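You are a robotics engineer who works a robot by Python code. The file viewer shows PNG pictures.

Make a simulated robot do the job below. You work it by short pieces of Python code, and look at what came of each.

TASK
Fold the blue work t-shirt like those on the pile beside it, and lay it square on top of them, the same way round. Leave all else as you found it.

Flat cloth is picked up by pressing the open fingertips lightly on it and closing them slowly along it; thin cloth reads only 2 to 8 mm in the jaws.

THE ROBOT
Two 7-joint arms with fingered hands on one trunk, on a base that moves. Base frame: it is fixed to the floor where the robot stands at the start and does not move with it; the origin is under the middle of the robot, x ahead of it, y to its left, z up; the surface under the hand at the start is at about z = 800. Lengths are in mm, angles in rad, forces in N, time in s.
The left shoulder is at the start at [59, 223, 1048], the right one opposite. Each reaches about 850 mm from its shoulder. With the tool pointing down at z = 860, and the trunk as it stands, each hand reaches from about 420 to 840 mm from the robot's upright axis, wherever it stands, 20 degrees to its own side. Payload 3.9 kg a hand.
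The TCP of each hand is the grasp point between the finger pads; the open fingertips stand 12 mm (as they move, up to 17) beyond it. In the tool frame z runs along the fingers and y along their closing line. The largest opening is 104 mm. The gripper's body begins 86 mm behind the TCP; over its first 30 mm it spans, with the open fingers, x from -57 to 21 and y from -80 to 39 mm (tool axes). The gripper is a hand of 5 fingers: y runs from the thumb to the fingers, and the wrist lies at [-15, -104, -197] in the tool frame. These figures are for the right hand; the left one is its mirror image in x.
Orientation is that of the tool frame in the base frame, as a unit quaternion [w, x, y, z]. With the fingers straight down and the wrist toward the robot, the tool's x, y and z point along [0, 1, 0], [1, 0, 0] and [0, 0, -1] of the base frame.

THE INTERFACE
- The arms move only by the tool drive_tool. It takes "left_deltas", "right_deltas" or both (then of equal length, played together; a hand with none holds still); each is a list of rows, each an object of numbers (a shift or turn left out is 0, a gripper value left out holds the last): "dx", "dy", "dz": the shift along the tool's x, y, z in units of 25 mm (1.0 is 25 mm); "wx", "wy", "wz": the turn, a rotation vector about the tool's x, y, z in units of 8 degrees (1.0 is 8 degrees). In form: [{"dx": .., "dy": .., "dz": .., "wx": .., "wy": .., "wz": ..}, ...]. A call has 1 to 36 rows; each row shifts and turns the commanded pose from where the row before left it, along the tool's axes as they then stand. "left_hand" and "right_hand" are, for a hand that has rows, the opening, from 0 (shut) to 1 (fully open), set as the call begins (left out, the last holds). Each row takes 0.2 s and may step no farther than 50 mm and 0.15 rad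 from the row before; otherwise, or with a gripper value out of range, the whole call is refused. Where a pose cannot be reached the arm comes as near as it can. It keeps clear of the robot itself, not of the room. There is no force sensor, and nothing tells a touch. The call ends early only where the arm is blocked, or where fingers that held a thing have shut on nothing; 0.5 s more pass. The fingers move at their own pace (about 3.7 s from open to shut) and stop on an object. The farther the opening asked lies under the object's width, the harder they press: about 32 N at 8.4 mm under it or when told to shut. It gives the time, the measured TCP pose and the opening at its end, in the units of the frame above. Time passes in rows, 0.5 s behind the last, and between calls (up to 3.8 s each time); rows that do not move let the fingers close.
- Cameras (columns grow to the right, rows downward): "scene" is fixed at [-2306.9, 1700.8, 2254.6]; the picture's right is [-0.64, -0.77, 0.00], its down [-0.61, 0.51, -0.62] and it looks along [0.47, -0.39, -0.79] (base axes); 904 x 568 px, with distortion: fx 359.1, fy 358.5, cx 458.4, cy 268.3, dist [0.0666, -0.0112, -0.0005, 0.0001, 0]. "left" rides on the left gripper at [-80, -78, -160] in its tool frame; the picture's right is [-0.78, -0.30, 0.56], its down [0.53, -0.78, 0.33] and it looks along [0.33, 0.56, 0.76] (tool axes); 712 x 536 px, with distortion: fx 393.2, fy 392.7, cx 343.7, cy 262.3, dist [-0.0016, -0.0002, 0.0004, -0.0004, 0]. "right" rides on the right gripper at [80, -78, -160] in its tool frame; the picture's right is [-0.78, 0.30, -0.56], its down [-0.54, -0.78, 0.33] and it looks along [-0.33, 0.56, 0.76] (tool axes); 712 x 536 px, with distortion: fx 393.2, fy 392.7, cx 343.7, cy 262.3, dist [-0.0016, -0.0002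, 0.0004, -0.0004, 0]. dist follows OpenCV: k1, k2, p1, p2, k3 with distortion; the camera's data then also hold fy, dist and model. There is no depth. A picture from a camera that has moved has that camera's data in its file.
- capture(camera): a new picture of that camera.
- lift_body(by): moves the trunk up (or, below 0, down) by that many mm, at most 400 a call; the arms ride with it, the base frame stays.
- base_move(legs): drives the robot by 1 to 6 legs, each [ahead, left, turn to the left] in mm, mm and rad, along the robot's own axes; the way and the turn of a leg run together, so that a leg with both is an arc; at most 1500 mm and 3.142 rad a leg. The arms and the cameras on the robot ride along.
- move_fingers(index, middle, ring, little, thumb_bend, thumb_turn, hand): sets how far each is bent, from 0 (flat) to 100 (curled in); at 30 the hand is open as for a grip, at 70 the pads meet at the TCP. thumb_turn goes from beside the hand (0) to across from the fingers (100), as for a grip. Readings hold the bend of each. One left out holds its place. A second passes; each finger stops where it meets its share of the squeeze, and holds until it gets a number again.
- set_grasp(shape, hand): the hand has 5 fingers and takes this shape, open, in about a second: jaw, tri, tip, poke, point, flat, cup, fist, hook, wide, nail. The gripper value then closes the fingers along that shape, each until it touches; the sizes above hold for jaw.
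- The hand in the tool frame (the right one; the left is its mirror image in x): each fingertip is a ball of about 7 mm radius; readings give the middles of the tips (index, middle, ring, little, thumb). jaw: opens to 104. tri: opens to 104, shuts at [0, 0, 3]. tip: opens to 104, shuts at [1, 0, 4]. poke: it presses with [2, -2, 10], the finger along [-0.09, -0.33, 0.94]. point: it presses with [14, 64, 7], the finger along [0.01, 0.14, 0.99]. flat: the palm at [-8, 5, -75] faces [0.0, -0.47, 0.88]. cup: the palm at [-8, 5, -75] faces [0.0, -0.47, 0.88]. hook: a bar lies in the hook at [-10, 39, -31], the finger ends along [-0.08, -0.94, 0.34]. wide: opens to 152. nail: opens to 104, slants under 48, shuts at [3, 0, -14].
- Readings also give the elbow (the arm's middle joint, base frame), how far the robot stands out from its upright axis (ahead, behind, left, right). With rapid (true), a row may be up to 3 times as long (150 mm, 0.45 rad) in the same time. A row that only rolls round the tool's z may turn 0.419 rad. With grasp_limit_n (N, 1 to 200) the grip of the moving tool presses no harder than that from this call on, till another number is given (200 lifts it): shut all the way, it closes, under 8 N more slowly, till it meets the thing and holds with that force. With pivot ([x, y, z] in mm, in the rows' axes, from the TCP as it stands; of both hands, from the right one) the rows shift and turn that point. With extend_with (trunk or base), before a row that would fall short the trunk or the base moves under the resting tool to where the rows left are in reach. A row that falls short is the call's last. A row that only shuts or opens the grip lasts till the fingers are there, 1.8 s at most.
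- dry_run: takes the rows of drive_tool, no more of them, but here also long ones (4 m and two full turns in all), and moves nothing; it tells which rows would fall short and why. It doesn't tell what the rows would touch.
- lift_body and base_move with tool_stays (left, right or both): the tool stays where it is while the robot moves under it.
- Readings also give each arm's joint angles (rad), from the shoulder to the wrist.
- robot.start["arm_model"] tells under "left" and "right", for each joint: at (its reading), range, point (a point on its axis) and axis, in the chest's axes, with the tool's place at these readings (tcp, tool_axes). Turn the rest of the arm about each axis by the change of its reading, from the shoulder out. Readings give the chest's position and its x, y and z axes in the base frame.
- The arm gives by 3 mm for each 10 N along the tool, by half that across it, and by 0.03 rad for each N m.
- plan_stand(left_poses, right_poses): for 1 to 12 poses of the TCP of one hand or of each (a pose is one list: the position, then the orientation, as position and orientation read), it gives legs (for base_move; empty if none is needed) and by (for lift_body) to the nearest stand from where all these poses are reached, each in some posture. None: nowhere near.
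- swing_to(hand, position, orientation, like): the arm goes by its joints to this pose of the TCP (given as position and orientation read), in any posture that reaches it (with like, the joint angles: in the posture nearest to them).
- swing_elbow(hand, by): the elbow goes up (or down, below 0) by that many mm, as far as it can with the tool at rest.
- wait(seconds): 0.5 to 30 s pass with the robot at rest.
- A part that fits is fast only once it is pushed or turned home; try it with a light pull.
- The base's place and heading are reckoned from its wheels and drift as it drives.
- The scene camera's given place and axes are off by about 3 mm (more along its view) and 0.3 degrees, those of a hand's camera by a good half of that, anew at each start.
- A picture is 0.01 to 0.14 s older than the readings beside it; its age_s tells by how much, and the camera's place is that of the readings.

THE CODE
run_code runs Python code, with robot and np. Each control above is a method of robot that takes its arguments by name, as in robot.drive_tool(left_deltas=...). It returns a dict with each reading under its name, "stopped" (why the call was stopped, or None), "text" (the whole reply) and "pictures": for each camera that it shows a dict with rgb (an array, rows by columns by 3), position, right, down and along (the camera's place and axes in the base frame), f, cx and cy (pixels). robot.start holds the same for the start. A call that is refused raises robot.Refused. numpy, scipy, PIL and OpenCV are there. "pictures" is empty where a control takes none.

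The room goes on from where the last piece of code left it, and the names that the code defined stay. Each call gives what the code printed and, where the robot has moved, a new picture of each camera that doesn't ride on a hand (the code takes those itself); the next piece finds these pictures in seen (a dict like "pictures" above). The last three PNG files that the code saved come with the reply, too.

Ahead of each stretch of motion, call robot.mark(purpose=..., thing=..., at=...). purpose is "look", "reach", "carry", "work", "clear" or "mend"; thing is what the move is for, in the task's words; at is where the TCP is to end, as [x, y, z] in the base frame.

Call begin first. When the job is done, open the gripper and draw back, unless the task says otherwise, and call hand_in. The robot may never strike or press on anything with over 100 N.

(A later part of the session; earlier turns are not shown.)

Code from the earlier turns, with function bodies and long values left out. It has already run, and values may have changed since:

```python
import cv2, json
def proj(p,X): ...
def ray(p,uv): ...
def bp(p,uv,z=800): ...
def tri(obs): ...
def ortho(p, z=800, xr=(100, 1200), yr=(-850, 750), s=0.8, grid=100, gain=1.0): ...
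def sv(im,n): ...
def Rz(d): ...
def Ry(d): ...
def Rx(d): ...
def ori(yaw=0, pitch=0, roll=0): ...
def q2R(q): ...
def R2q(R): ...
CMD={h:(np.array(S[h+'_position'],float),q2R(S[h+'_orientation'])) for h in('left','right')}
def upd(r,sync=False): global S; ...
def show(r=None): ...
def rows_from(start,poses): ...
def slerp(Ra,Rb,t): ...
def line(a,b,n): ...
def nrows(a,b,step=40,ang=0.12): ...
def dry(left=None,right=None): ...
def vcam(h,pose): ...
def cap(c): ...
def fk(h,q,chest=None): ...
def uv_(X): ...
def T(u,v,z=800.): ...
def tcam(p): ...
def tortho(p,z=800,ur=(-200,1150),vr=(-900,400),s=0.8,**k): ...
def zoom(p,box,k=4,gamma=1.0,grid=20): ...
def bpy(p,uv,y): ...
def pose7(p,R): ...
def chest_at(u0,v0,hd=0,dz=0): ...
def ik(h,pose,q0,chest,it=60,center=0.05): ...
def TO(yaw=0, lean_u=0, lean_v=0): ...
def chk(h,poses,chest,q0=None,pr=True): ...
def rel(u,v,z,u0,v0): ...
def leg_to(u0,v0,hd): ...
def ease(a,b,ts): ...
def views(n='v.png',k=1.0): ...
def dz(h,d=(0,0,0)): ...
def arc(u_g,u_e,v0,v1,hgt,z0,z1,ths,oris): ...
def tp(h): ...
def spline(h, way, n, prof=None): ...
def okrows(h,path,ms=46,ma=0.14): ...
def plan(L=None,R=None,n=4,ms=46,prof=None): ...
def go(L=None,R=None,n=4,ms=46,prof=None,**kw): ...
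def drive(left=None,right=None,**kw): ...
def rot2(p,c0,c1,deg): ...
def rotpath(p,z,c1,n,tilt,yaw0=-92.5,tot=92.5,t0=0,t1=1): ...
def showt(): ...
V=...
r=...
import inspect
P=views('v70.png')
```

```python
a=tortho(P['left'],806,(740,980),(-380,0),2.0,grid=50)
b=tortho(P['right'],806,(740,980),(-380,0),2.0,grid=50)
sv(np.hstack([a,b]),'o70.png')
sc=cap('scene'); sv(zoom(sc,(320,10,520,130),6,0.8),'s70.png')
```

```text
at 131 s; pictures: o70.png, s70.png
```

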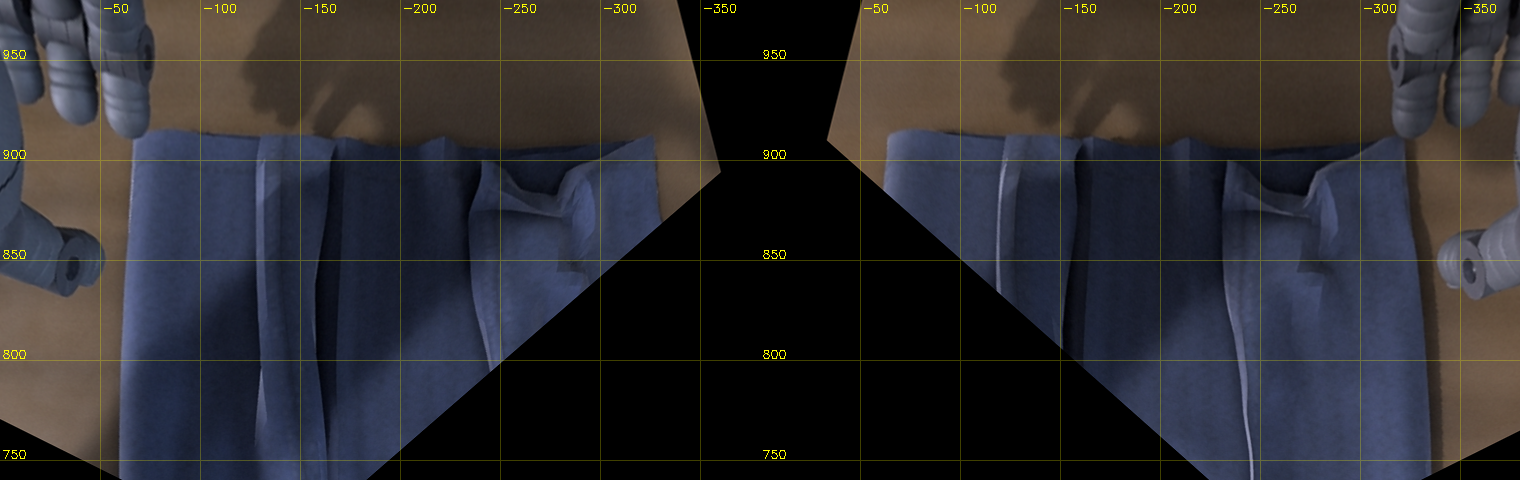

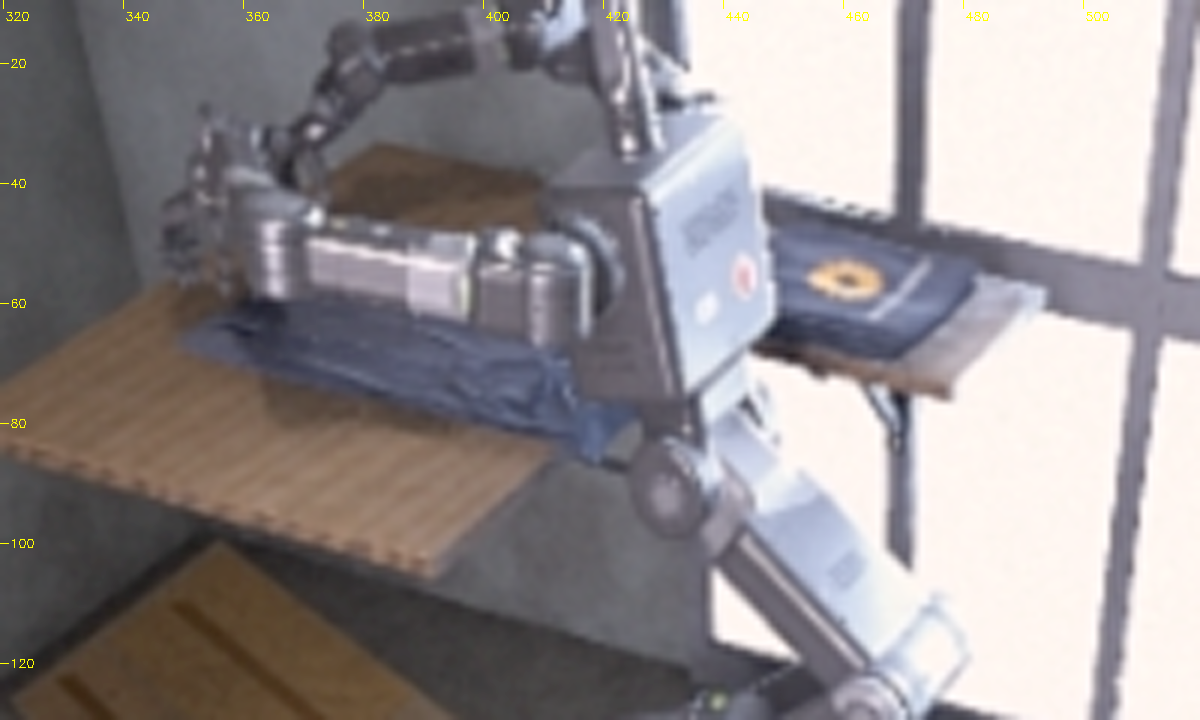

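```python
RL=TO(-12,2);RR=TO(12,2)
robot.mark(purpose='reach',thing='hem corners of the blue t-shirt',at=T(881,-90,814).tolist())
r=go([(870,-88,862,RL),(882,-90,819,RL)],[(867,-302,862,RR),(877,-299,819,RR)],n=6)
P=views('v71.png')
```

```text
stopped: None t 132.8
left [882.6 -89.8 819. ] err [0.6 0.2 0. ] rot [ 0.2  0.3 -0. ] gap 34.3 bend [58.0, 57.0, 57.0, 57.0, 56.0, 100.0] q [ 1.7   0.28 -1.63  0.9   1.25 -0.89  0.54]
    tips [[904.4, -99.6, 815.2], [908.3, -84.7, 816.0], [912.6, -67.9, 819.5], [916.7, -53.9, 832.2], [857.5, -84.8, 814.5]]
right [ 877.1 -298.7  818.8] err [ 0.1  0.3 -0.2] rot [ 0.3 -0.   0.1] gap 34.3 bend [57.0, 57.0, 57.0, 57.0, 56.0, 100.0] q [ 1.78  0.32 -1.82  0.97  1.37 -0.8   0.6 ]
    tips [[899.4, -287.7, 815.6], [903.2, -304.4, 816.2], [906.5, -320.4, 819.2], [911.9, -334.7, 832.8], [853.0, -303.2, 815.1]]
base [ 141. -190.] -0.1 [-175.0, 216.0]
elbows [ 517.  105. 1038.] [ 514. -496. 1061.]
at 133 s; pictures: scene, v71.png
```

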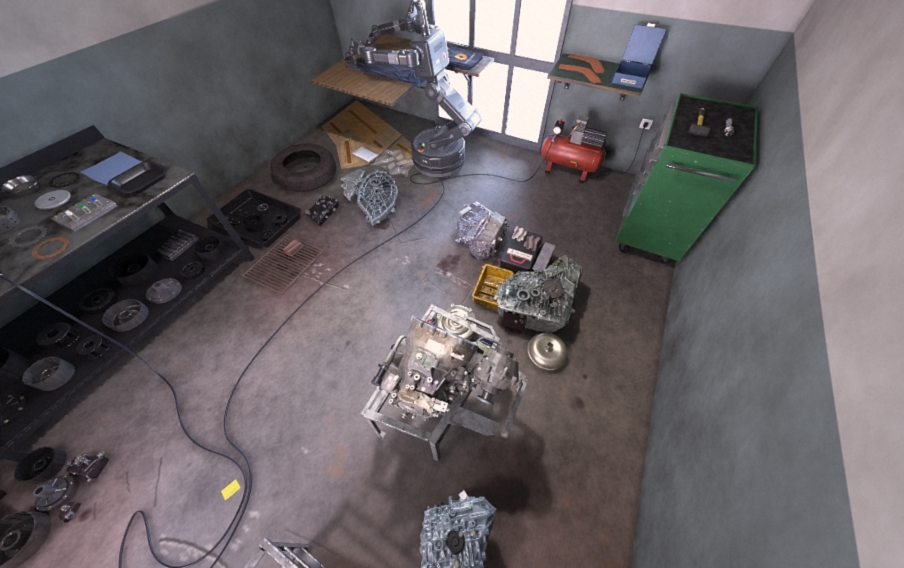

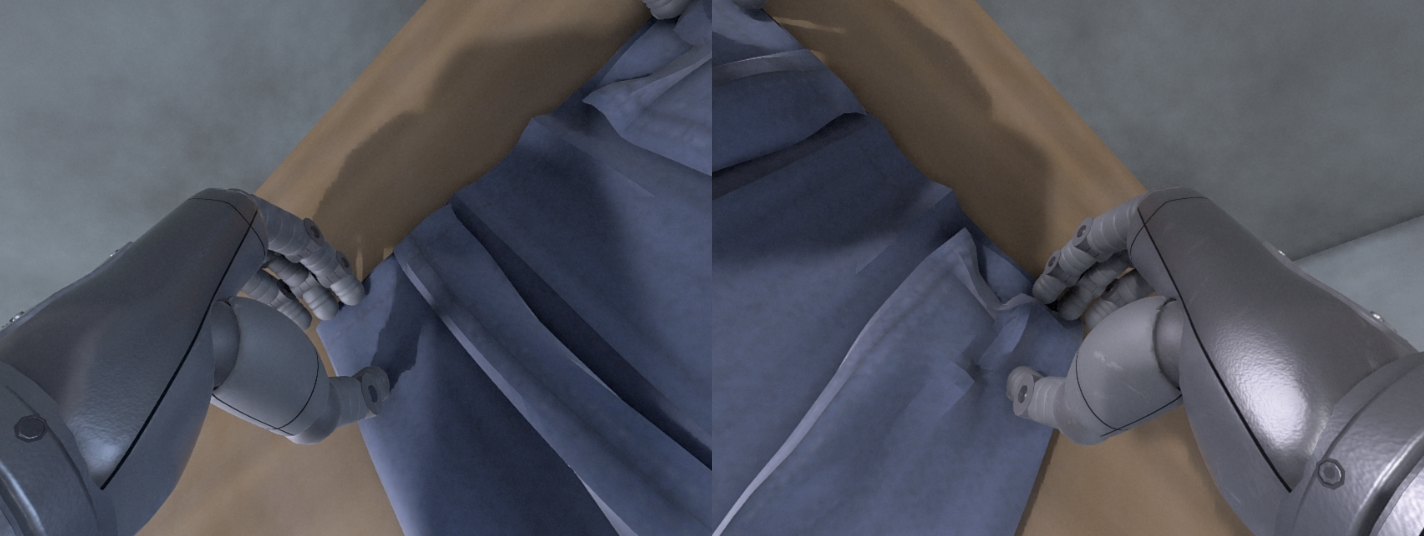

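```python
r=go([(882,-90,813.3,RL)],[(877,-299,813.3,RR)],n=2)
```

```text
stopped: None t 133.7
left [882.4 -89.6 815.2] err [0.4 0.4 1.9] rot [ 0.1  0.2 -0. ] gap 35.1 bend [57.0, 57.0, 57.0, 57.0, 56.0, 100.0] q [ 1.7   0.28 -1.63  0.89  1.24 -0.88  0.54]
    tips [[904.2, -100.3, 812.1], [908.1, -84.5, 812.2], [912.4, -67.8, 815.7], [916.5, -53.7, 828.4], [857.3, -84.6, 810.7]]
right [ 877.3 -298.8  816.1] err [0.3 0.2 2.8] rot [ 0.3 -0.   0.1] gap 34.3 bend [57.0, 57.0, 57.0, 57.0, 56.0, 100.0] q [ 1.78  0.31 -1.82  0.96  1.37 -0.8   0.59]
    tips [[899.6, -287.8, 812.9], [903.4, -304.5, 813.5], [906.7, -320.4, 816.5], [912.1, -334.8, 830.1], [853.1, -303.2, 812.4]]
base [ 141. -190.] -0.1 [-175.0, 216.0]
elbows [ 517.  104. 1036.] [ 515. -494. 1059.]
at 134 s; pictures: scene
```

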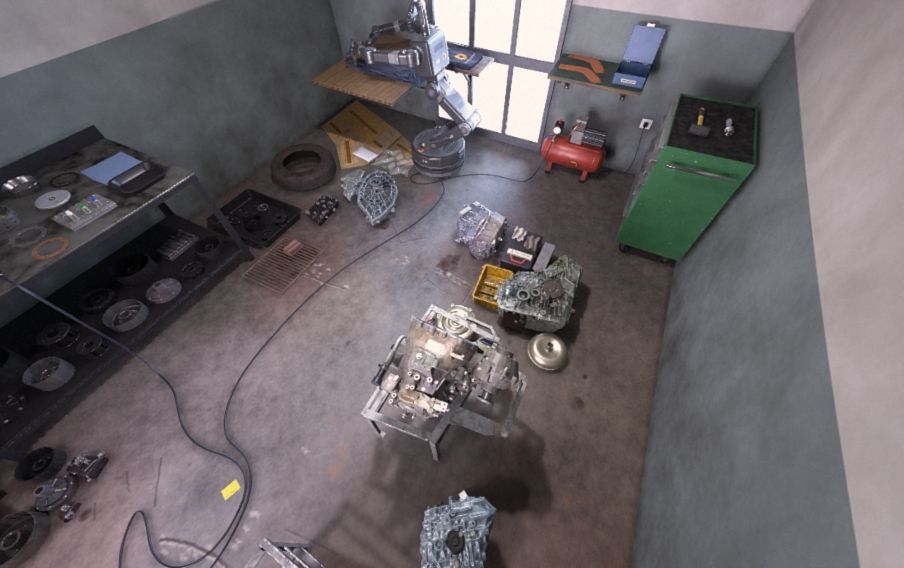

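```python
r=go([(870,-87.5,813.6,RL)],[(865,-301.5,814.4,RR)],n=7,left_hand=0,right_hand=0)
P=views('v72.png')
```

```text
stopped: None t 135.8
left [871.2 -87.4 816.7] err [1.2 0.1 3.1] rot [ 0.1 -0.1 -0. ] gap 0.0 bend [68.0, 70.0, 72.0, 72.0, 70.0, 100.0] q [ 1.72  0.32 -1.67  1.    1.23 -0.88  0.61]
    tips [[874.5, -94.1, 811.8], [877.6, -80.4, 812.6], [876.7, -61.0, 816.9], [881.3, -46.6, 828.5], [862.2, -85.1, 812.0]]
right [ 866.1 -300.4  817.1] err [1.1 1.1 2.7] rot [ 0.3 -0.2  0.1] gap 0.0 bend [69.0, 70.0, 72.0, 72.0, 70.0, 100.0] q [ 1.79  0.35 -1.83  1.04  1.33 -0.8   0.65]
    tips [[868.7, -293.9, 813.3], [873.1, -311.5, 813.7], [872.2, -328.3, 816.1], [876.1, -343.4, 829.3], [857.4, -302.1, 812.8]]
base [ 141. -190.] -0.1 [-175.0, 216.0]
elbows [ 514.  120. 1042.] [ 511. -508. 1063.]
at 136 s; pictures: scene, v72.png
```

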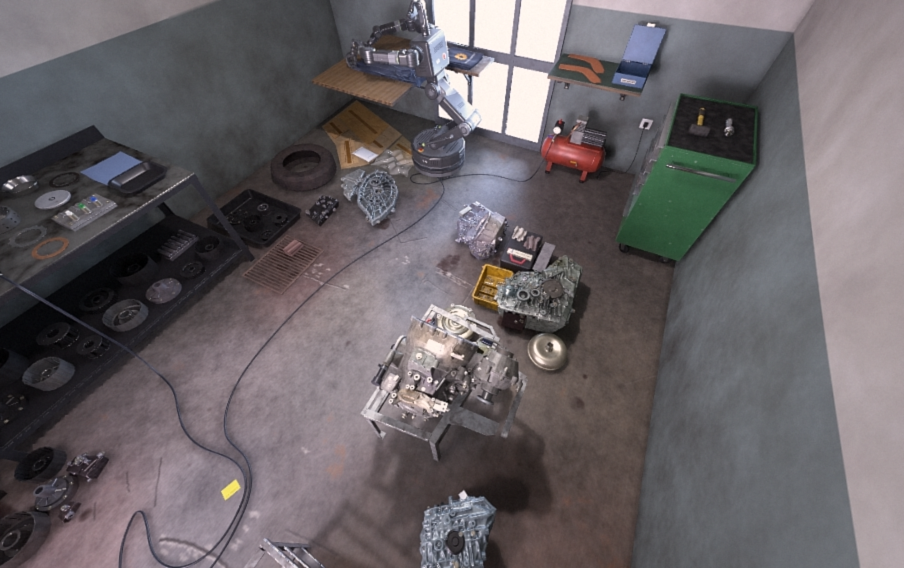

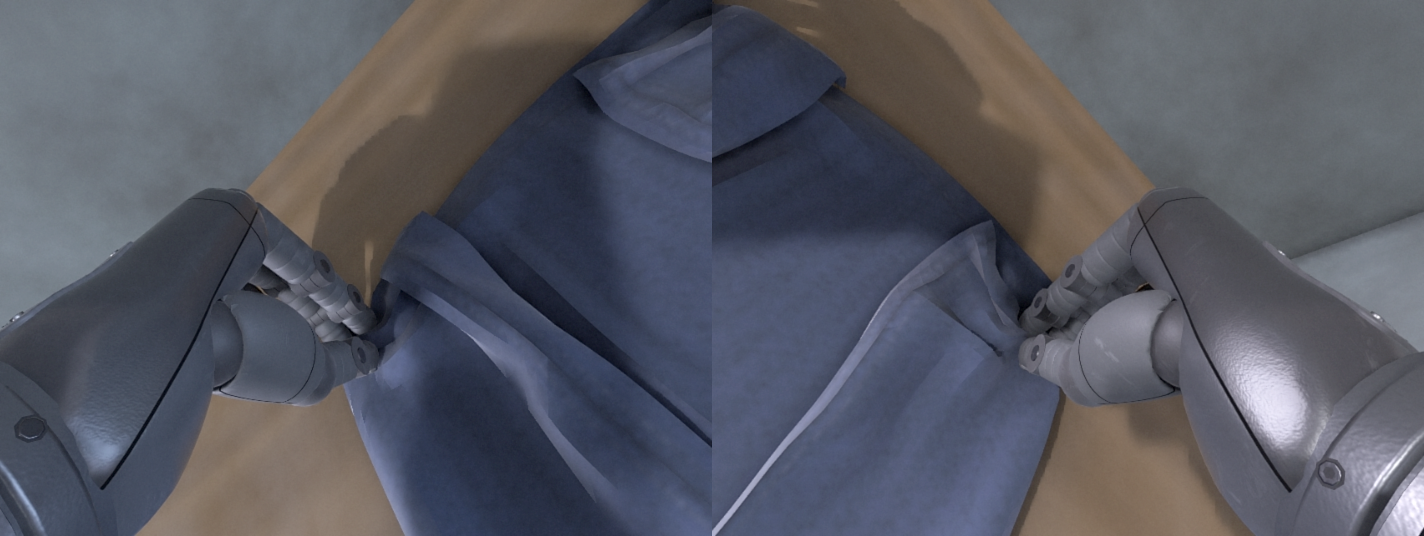

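```python
robot.mark(purpose='work',thing='fold the blue t-shirt in half, hem to collar',at=T(260,-90,830).tolist())
r=go([(869,-87,835,RL),(862,-86,872,RL)],[(865,-302,835,RR),(859,-303,872,RR)],n=5)
P=views('v73.png')
```

```text
stopped: stopped in row 1 (right hand): the arm was blocked; the commanded pose is now the measured one t 136.5
left [871.9 -87.6 817.8] err [0. 0. 0.] rot [0. 0. 0.] gap 0.0 bend [67.0, 71.0, 72.0, 72.0, 70.0, 100.0] q [ 1.72  0.32 -1.67  1.    1.23 -0.88  0.61]
    tips [[875.2, -95.2, 813.3], [877.6, -76.5, 813.5], [877.4, -61.2, 818.0], [882.0, -46.8, 829.6], [862.9, -85.3, 813.1]]
right [ 866.4 -300.7  817.3] err [0. 0. 0.] rot [0. 0. 0.] gap 0.0 bend [71.0, 69.0, 72.0, 72.0, 70.0, 100.0] q [ 1.79  0.35 -1.83  1.04  1.33 -0.8   0.65]
    tips [[865.4, -293.2, 813.7], [875.7, -308.8, 812.8], [872.5, -328.5, 816.3], [876.4, -343.7, 829.5], [864.0, -302.8, 815.4]]
base [ 141. -190.] -0.1 [-175.0, 216.0]
elbows [ 513.  120. 1043.] [ 511. -508. 1063.]
at 137 s; pictures: scene, v73.png
```

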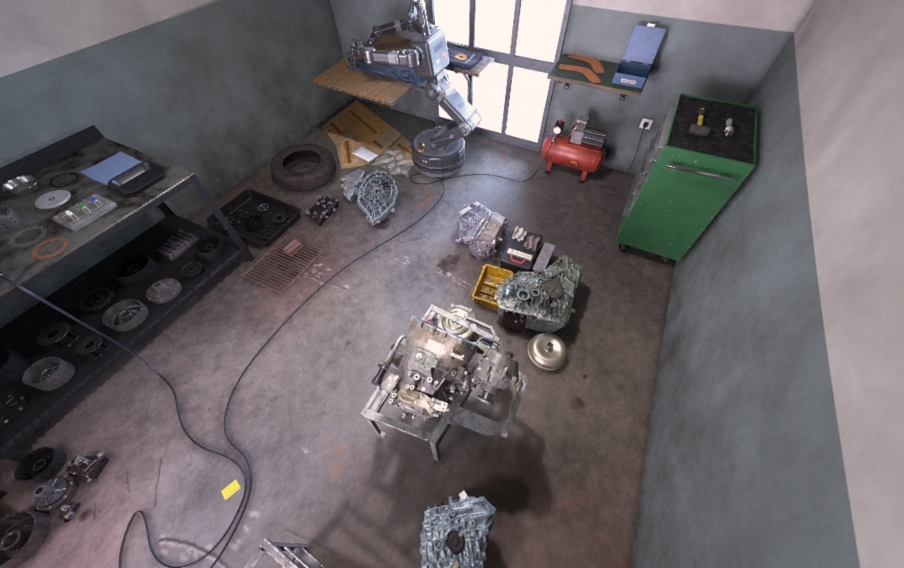

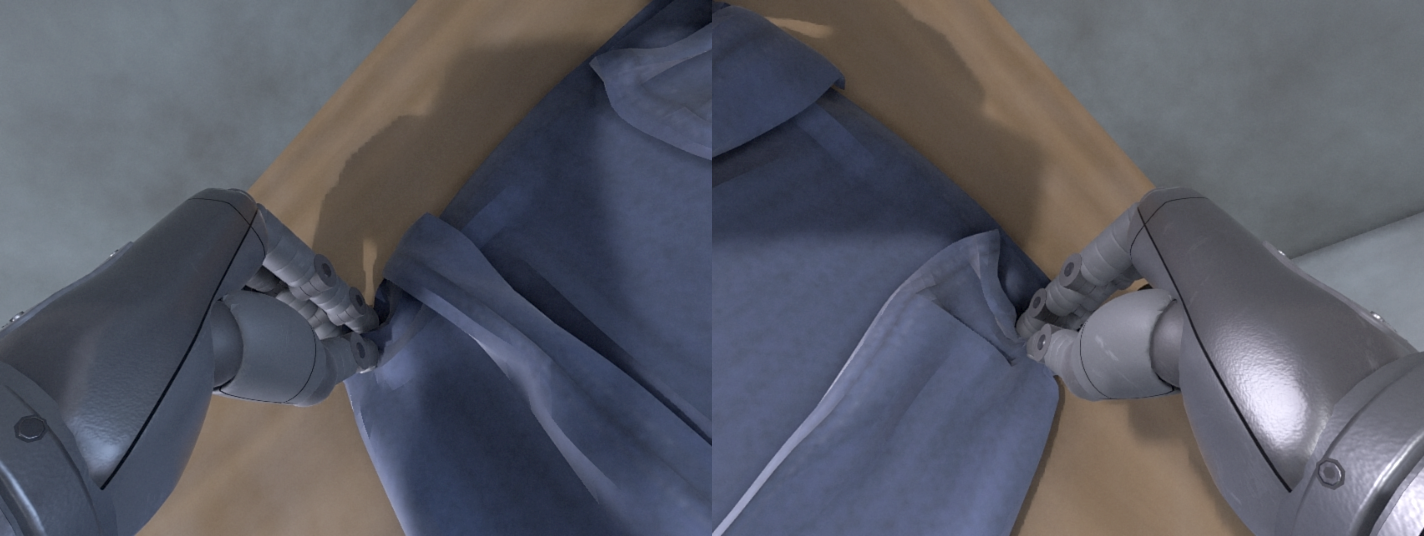

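```python
print(r['text'][:1500])
a=zoom(P['left'],(280,240,460,420),4,0.6);b=zoom(P['right'],(240,240,420,420),4,0.6)
sv(np.hstack([a,b]),'z73.png')
sc=cap('scene'); sv(zoom(sc,(320,0,520,130),6,0.8),'s73.png')
```

```text
time_s: 136.5
left_position: [831.2, 277.5, 817.8]
left_orientation: [0.008, 0.628, 0.778, 0.017]
left_finger_gap: 0.0
left_shape: jaw
left_bend: [67.0, 71.0, 72.0, 72.0, 70.0, 100.0]
left_fingertips: [[-6.8, 4.6, 4.6], [12.0, 3.1, 4.5], [27.0, -0.1, 0.0], [42.1, 1.8, -11.4], [0.3, -9.5, 4.4]]
left_joint angles: [1.719, 0.325, -1.67, 0.995, 1.23, -0.878, 0.613]
left_elbow: [419.0, 320.0, 1043.0]
right_position: [913.5, 80.9, 817.3]
right_orientation: [0.01, 0.452, 0.892, 0.016]
right_finger_gap: 0.0
right_shape: jaw
right_bend: [71.0, 69.0, 72.0, 72.0, 70.0, 100.0]
right_fingertips: [[7.5, 0.5, 3.6], [-9.9, 7.2, 4.8], [-28.5, 0.1, 1.1], [-44.2, 1.3, -12.0], [-1.6, -2.9, 1.8]]
right_joint angles: [1.792, 0.354, -1.826, 1.045, 1.332, -0.803, 0.649]
right_elbow: [674.0, -254.0, 1063.0]
left joints allow a turn about the tool's z of: [0.698, -1.222]
right joints allow a turn about the tool's z of: [1.222, -0.873]
trunk travel left (down, up): [-175.0, 216.0]
robot x, y, heading: [206.3, -115.7, 0.421]
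stands out: [780.0, 420.0, 380.0, 400.0]
chest position: [224.1, -106.5, 1056.8]
chest axes: [[0.8989, 0.4039, -0.1695], [-0.4099, 0.9121, 0.0], [0.1546, 0.0695, 0.9855]]
stopped in row 1 (right hand): the arm was blocked; the commanded pose is now the measured one
at 137 s; pictures: z73.png, s73.png
```

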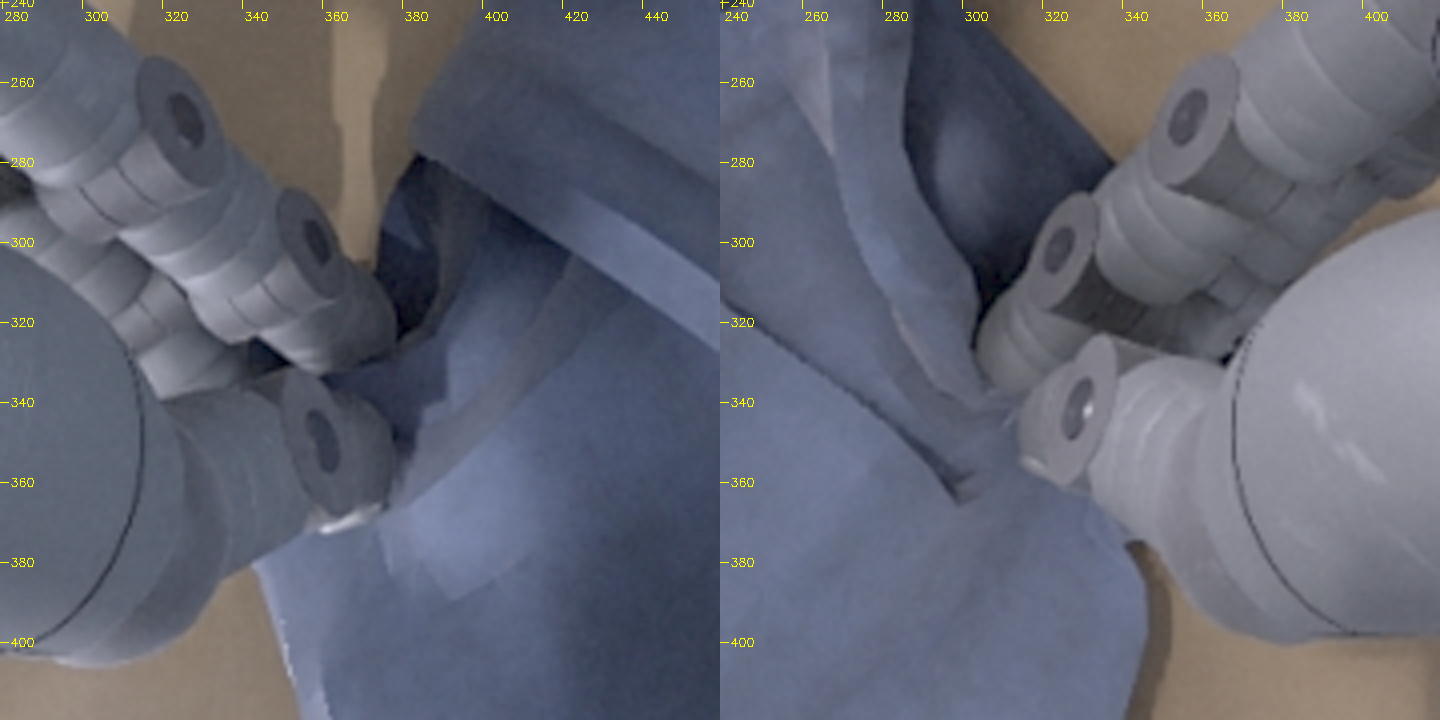

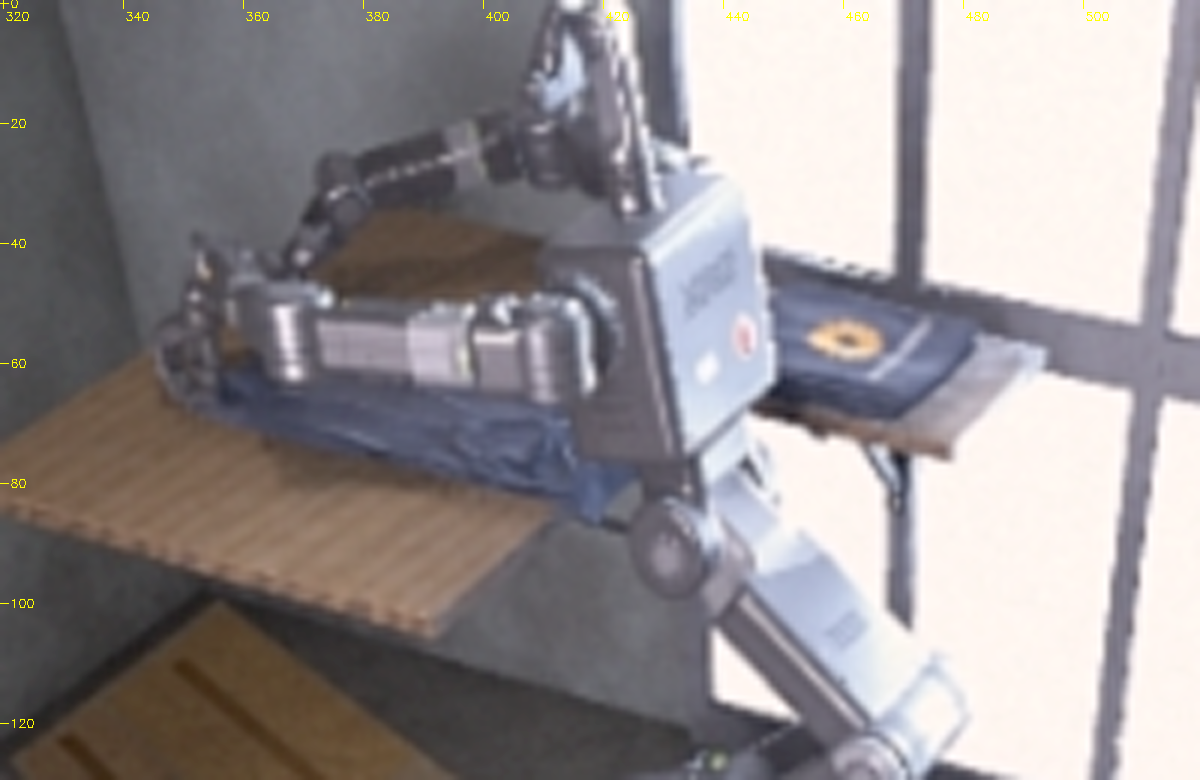

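```python
r=go([(870,-87,838,RL),(863,-86,872,RL)],[(865,-301.5,838,RR),(859,-303,872,RR)],n=5)
P=views('v74.png')
```

```text
stopped: None t 138.3
left [862.9 -86.  871. ] err [-0.1  0.  -1. ] rot [ 0.1 -0.1 -0. ] gap 0.0 bend [67.0, 71.0, 72.0, 72.0, 70.0, 100.0] q [ 1.8   0.36 -1.63  1.07  1.25 -0.98  0.61]
    tips [[866.1, -93.6, 866.5], [868.6, -76.1, 865.6], [868.4, -59.5, 871.2], [873.0, -45.2, 882.8], [854.9, -85.2, 867.1]]
right [ 859.  -302.7  870.9] err [-0.   0.3 -1.1] rot [ 0.3 -0.   0.1] gap 0.0 bend [71.0, 68.0, 72.0, 72.0, 70.0, 100.0] q [ 1.87  0.39 -1.78  1.11  1.36 -0.9   0.64]
    tips [[858.1, -295.3, 867.3], [869.4, -309.9, 866.5], [865.1, -330.6, 869.9], [869.0, -345.7, 883.1], [857.0, -304.8, 868.1]]
base [ 141. -190.] -0.1 [-175.0, 216.0]
elbows [ 510.  132. 1068.] [ 505. -519. 1088.]
at 138 s; pictures: scene, v74.png
```

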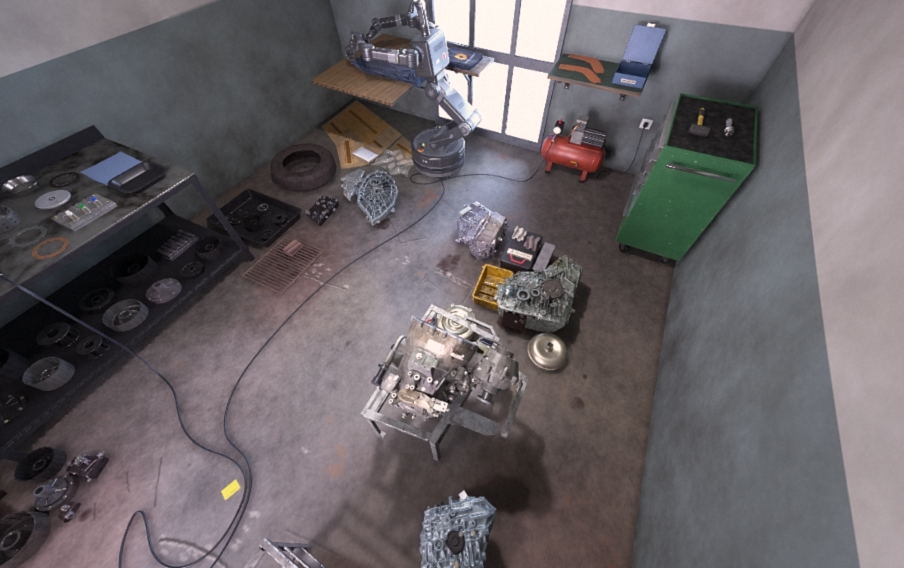

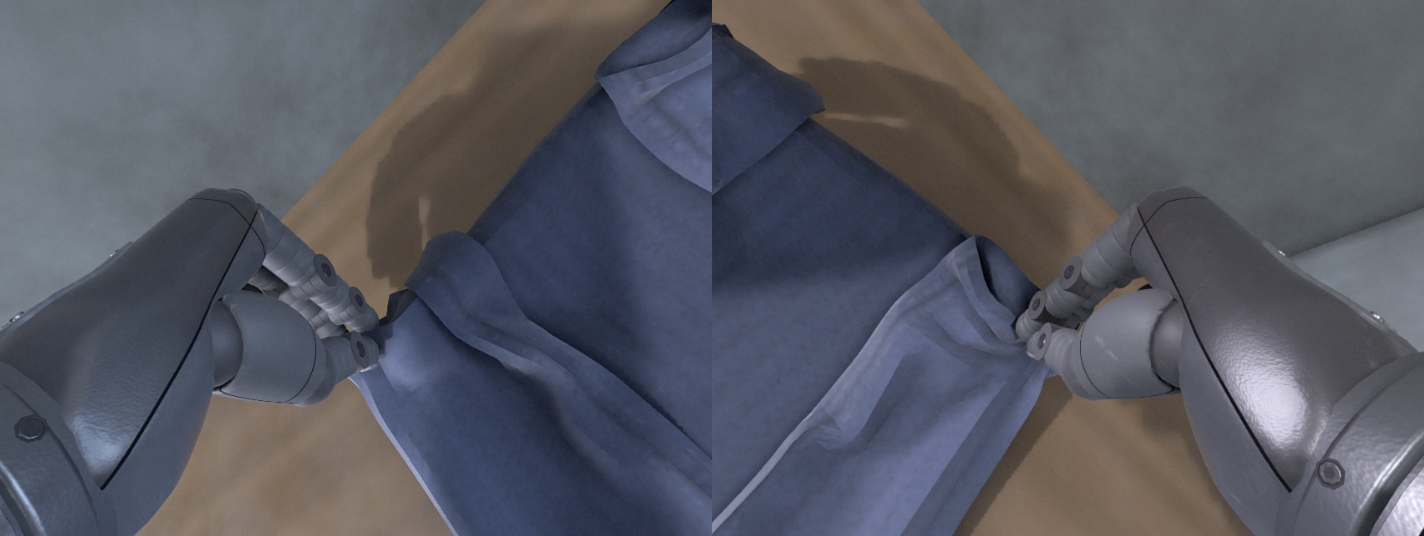

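```python
r=go([(830,-85,925,TO(-12,10)),(766,-85,1000,TO(-12,20))],[(827,-305,925,TO(12,10)),(763,-306,1000,TO(12,20))],n=7)
P=views('v75.png')
sc=cap('scene'); sv(zoom(sc,(320,0,520,130),6,0.8),'s75.png')
print(np.round(uv_(bp(sc,(575,170),0))),np.round(uv_(bp(sc,(548,168),0))))
```

```text
stopped: None t 141.0
left [765.3 -84.7 998.6] err [-0.7  0.3 -1.4] rot [-0.1 -0.1  0.2] gap 0.0 bend [67.0, 70.0, 72.0, 72.0, 70.0, 100.0] q [ 2.02  0.65 -1.63  1.79  0.93 -1.14  1.09]
    tips [[769.9, -92.3, 995.3], [772.2, -74.6, 994.4], [770.4, -58.2, 1000.5], [771.2, -43.8, 1012.9], [758.0, -82.6, 991.8]]
right [ 761.5 -305.8  998.9] err [-1.5  0.2 -1.1] rot [ 0.1 -0.2  0.1] gap 0.0 bend [71.0, 68.0, 72.0, 72.0, 70.0, 100.0] q [ 2.15  0.68 -1.79  1.82  0.98 -1.04  1.14]
    tips [[761.0, -298.5, 996.2], [773.2, -312.8, 996.5], [767.5, -333.7, 999.9], [767.2, -348.8, 1013.7], [760.2, -308.5, 995.9]]
base [ 141. -190.] -0.1 [-175.0, 216.0]
elbows [ 458.  217. 1127.] [ 443. -603. 1155.]
[-1137.  -714.     0.] [-886. -632.    0.]
at 142 s; pictures: scene, v75.png, s75.png
```

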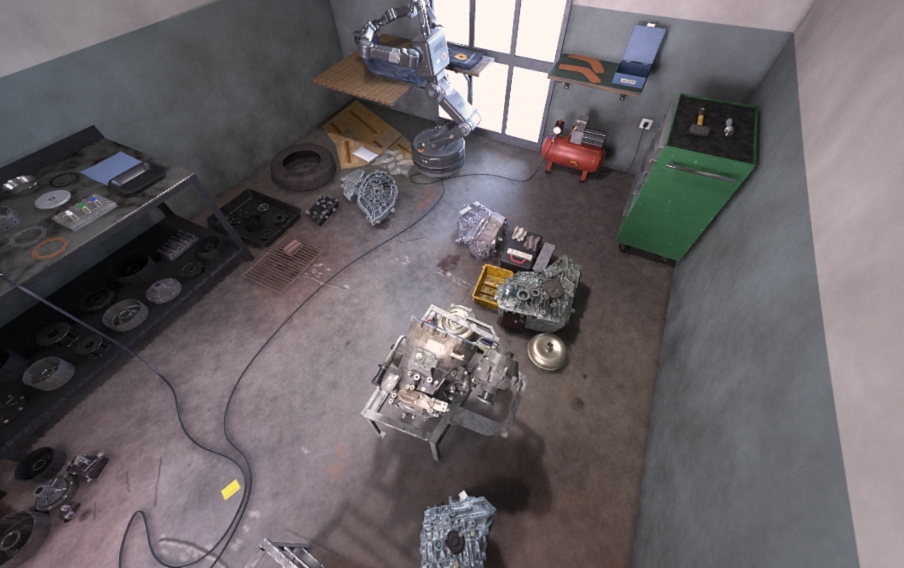

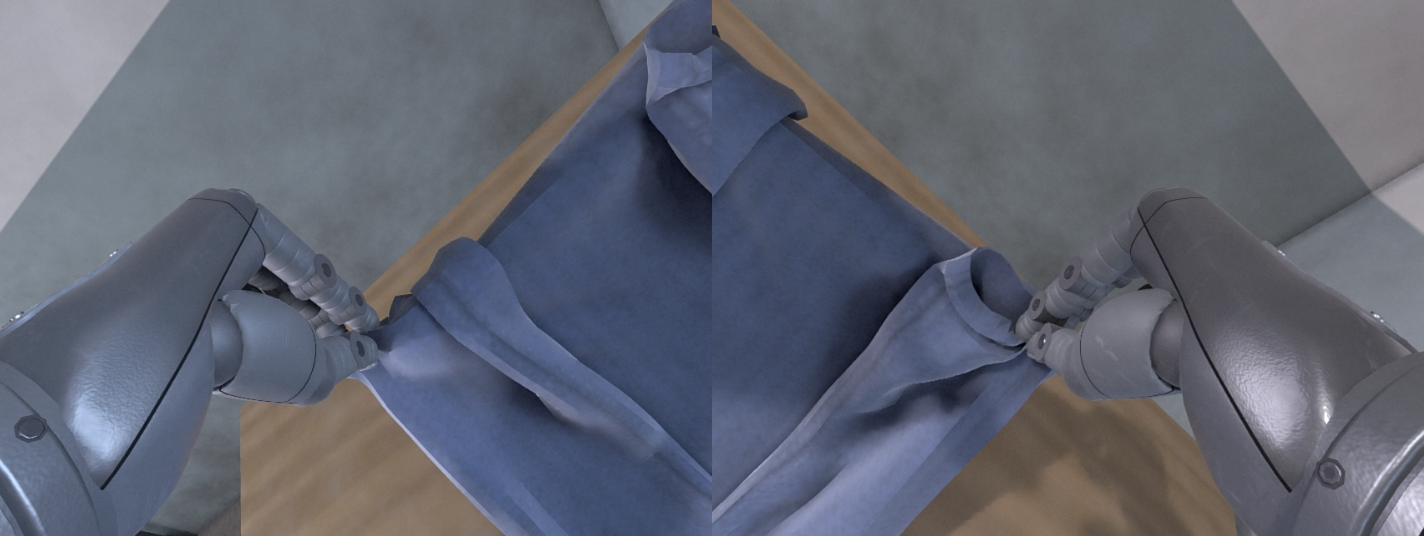

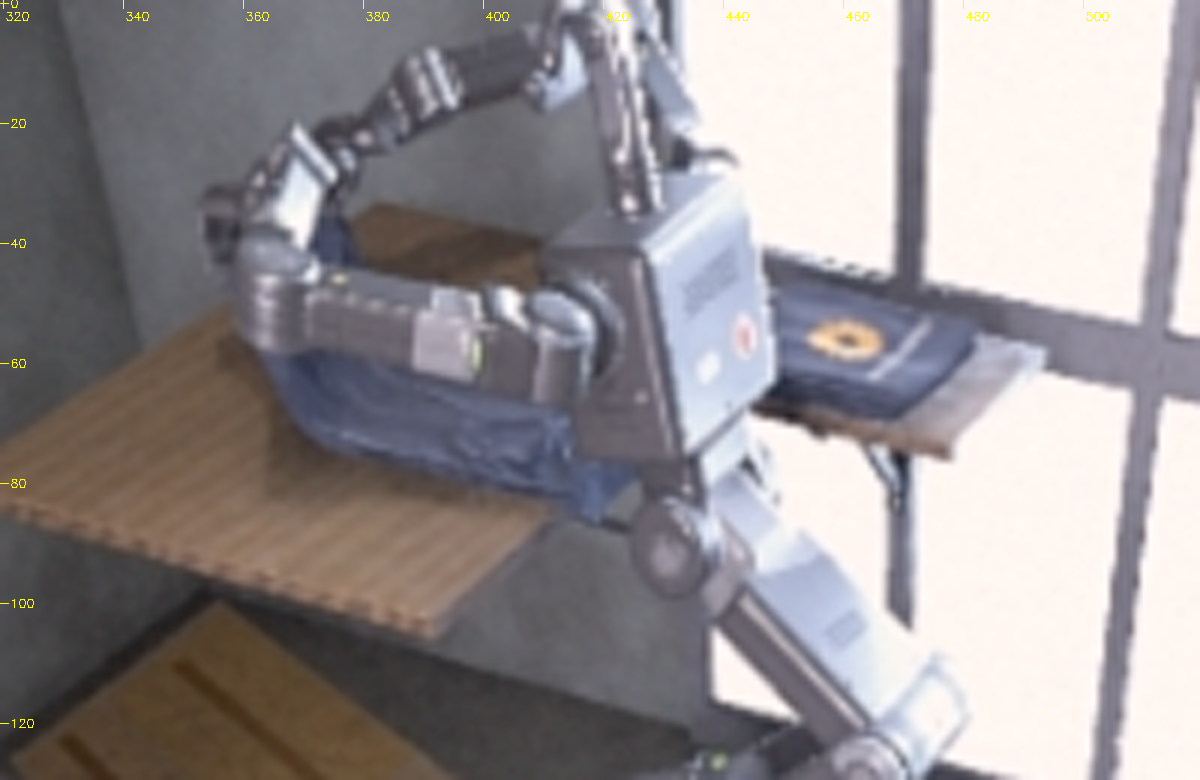

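```python
r=robot.base_move(legs=[leg_to(-229,-190,0)]);upd(r,True);showt()
P=views('v76.png')
sc=cap('scene'); sv(zoom(sc,(320,0,520,130),6,0.8),'s76.png')
```

```text
stopped: None t 148.3
left [394.2 -81.3 999.4] err [0. 0. 0.] rot [0. 0. 0.] gap 0.0 bend [67.0, 70.0, 72.0, 72.0, 70.0, 100.0] q [ 2.02  0.65 -1.62  1.79  0.94 -1.14  1.09]
    tips [[398.7, -88.9, 996.1], [401.0, -71.2, 995.2], [399.2, -54.9, 1001.2], [399.9, -40.5, 1013.6], [387.9, -79.0, 993.6]]
right [ 392.1 -302.6  999.7] err [0. 0. 0.] rot [0. 0. 0.] gap 0.0 bend [71.0, 68.0, 72.0, 72.0, 70.0, 100.0] q [ 2.15  0.68 -1.79  1.82  0.98 -1.04  1.14]
    tips [[391.6, -295.4, 997.0], [403.9, -309.6, 997.3], [398.2, -330.5, 1000.8], [397.9, -345.6, 1014.6], [390.9, -305.3, 996.7]]
base [-231. -190.] 0.3 [-175.0, 216.0]
elbows [  88.  219. 1127.] [  74. -600. 1155.]
at 149 s; pictures: scene, v76.png, s76.png
```

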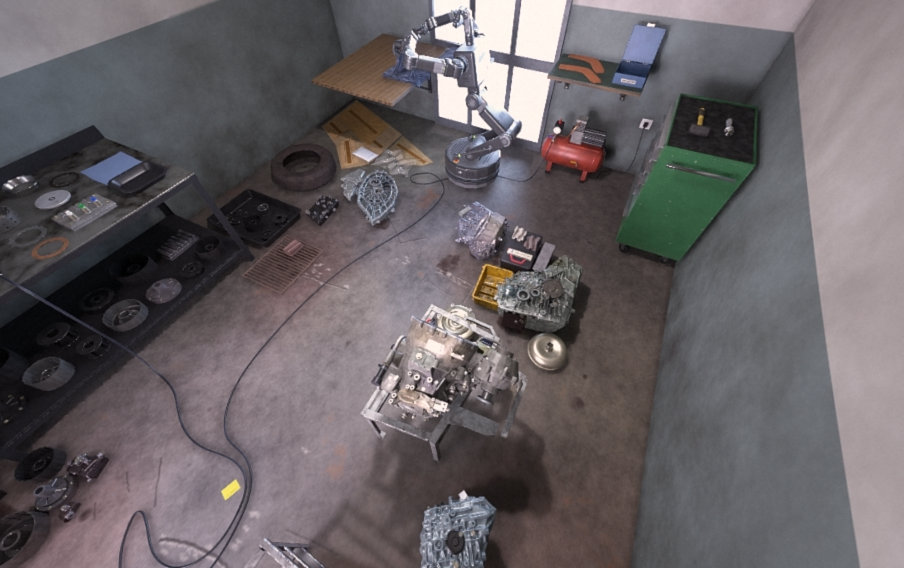

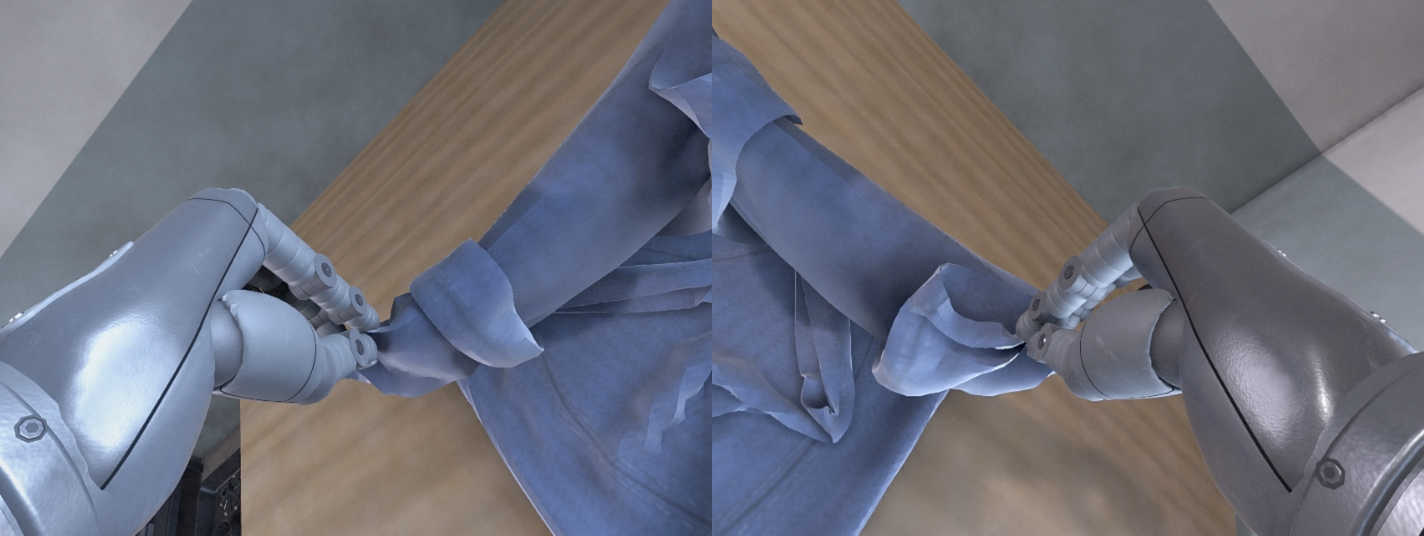

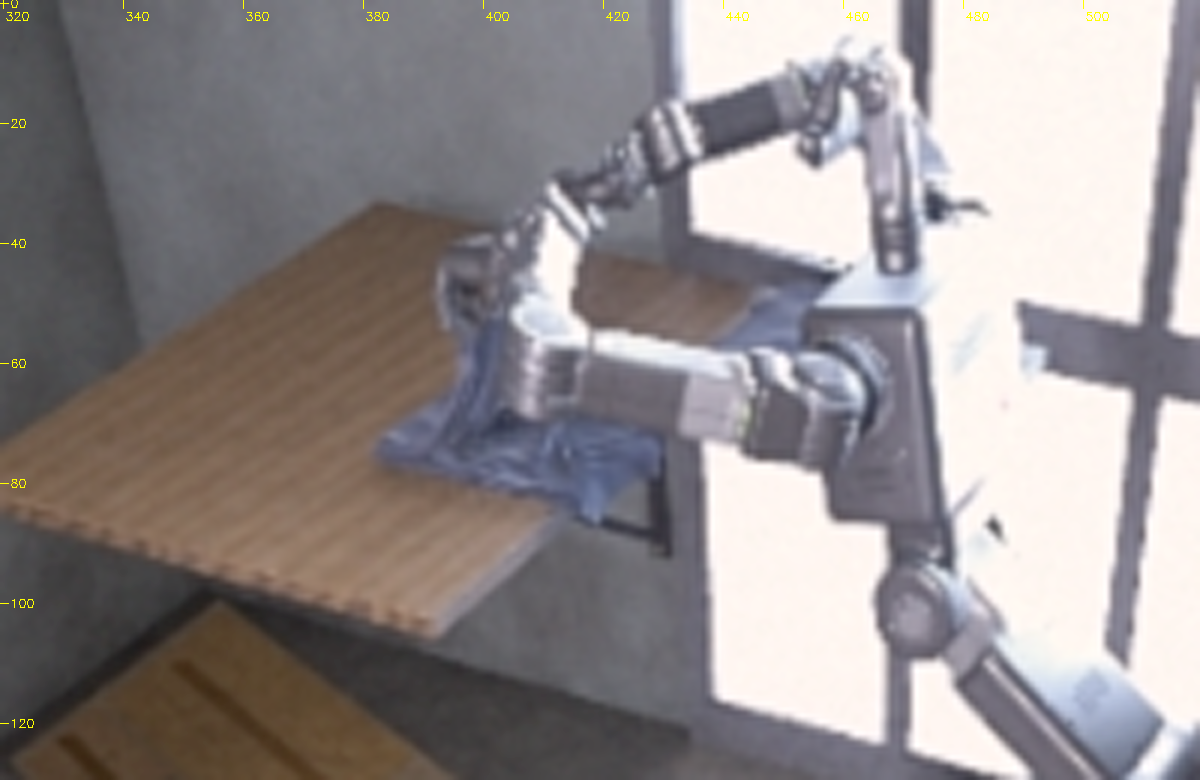

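```python
for px in [(382.5,76),(385,77.5),(392,76),(410,82),(418,86)]:
    print(px,np.round(uv_(bp(sc,px,803))))
a=tortho(P['left'],808,(250,650),(-400,0),1.8,grid=50)
b=tortho(P['right'],808,(250,650),(-400,0),1.8,grid=50)
sv(np.hstack([a,b]),'o76.png')
sv(zoom(sc,(370,40,440,95),16,0.8,10),'s76b.png')
```

```text
(382.5, 76) [ 580. -107.  803.]
(385, 77.5) [547. -94. 803.]
(392, 76) [ 509. -144.  803.]
(410, 82) [ 320. -123.  803.]
(418, 86) [227. -95. 803.]
at 149 s; pictures: o76.png, s76b.png
```

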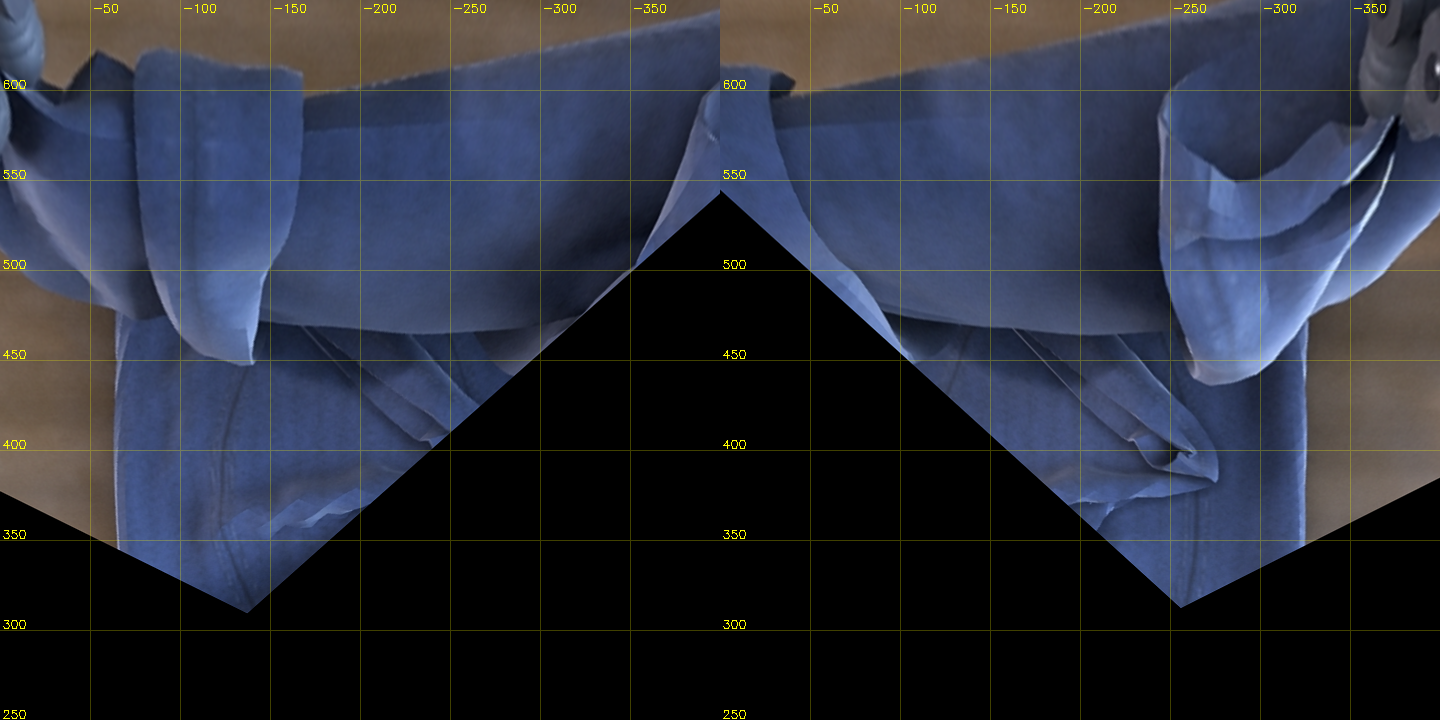

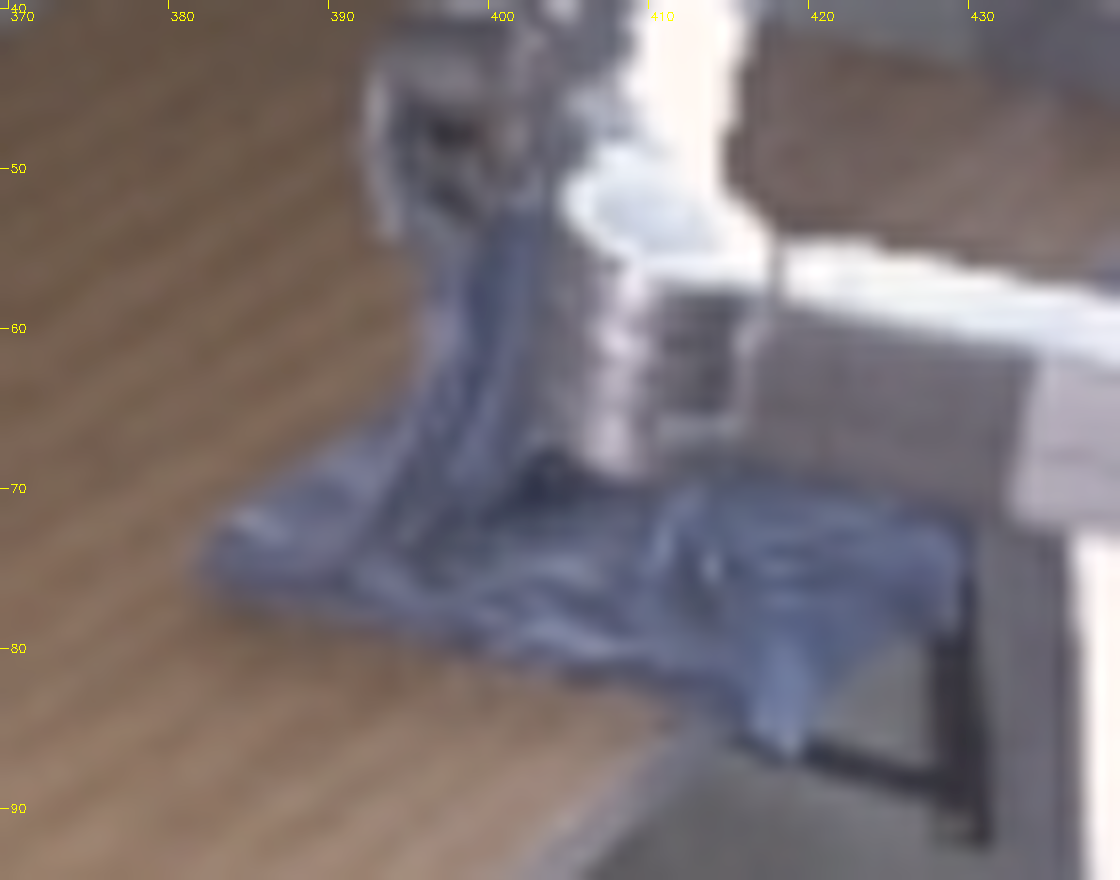

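```python
im=zoom(sc,(370,40,440,115),14,0.8,10)
def mark(im,X,box,k,c=(255,0,0)):
    q=proj(sc,X);cv2.circle(im,(int((q[0]-box[0]+.5)*k),int((q[1]-box[1]+.5)*k)),3,c,-1)
box=(370,40,440,115)
for v in range(-330,260,58): mark(im,T(281,v,800),box,14,(0,255,0))
mark(im,T(281,250,800),box,14)
for u in range(300,700,50): mark(im,T(u,-62,802),box,14)
for h in('left','right'): mark(im,CMD[h][0],box,14,(255,255,0))
sv(im,'s76c.png')
```

```text
at 149 s; pictures: s76c.png
```

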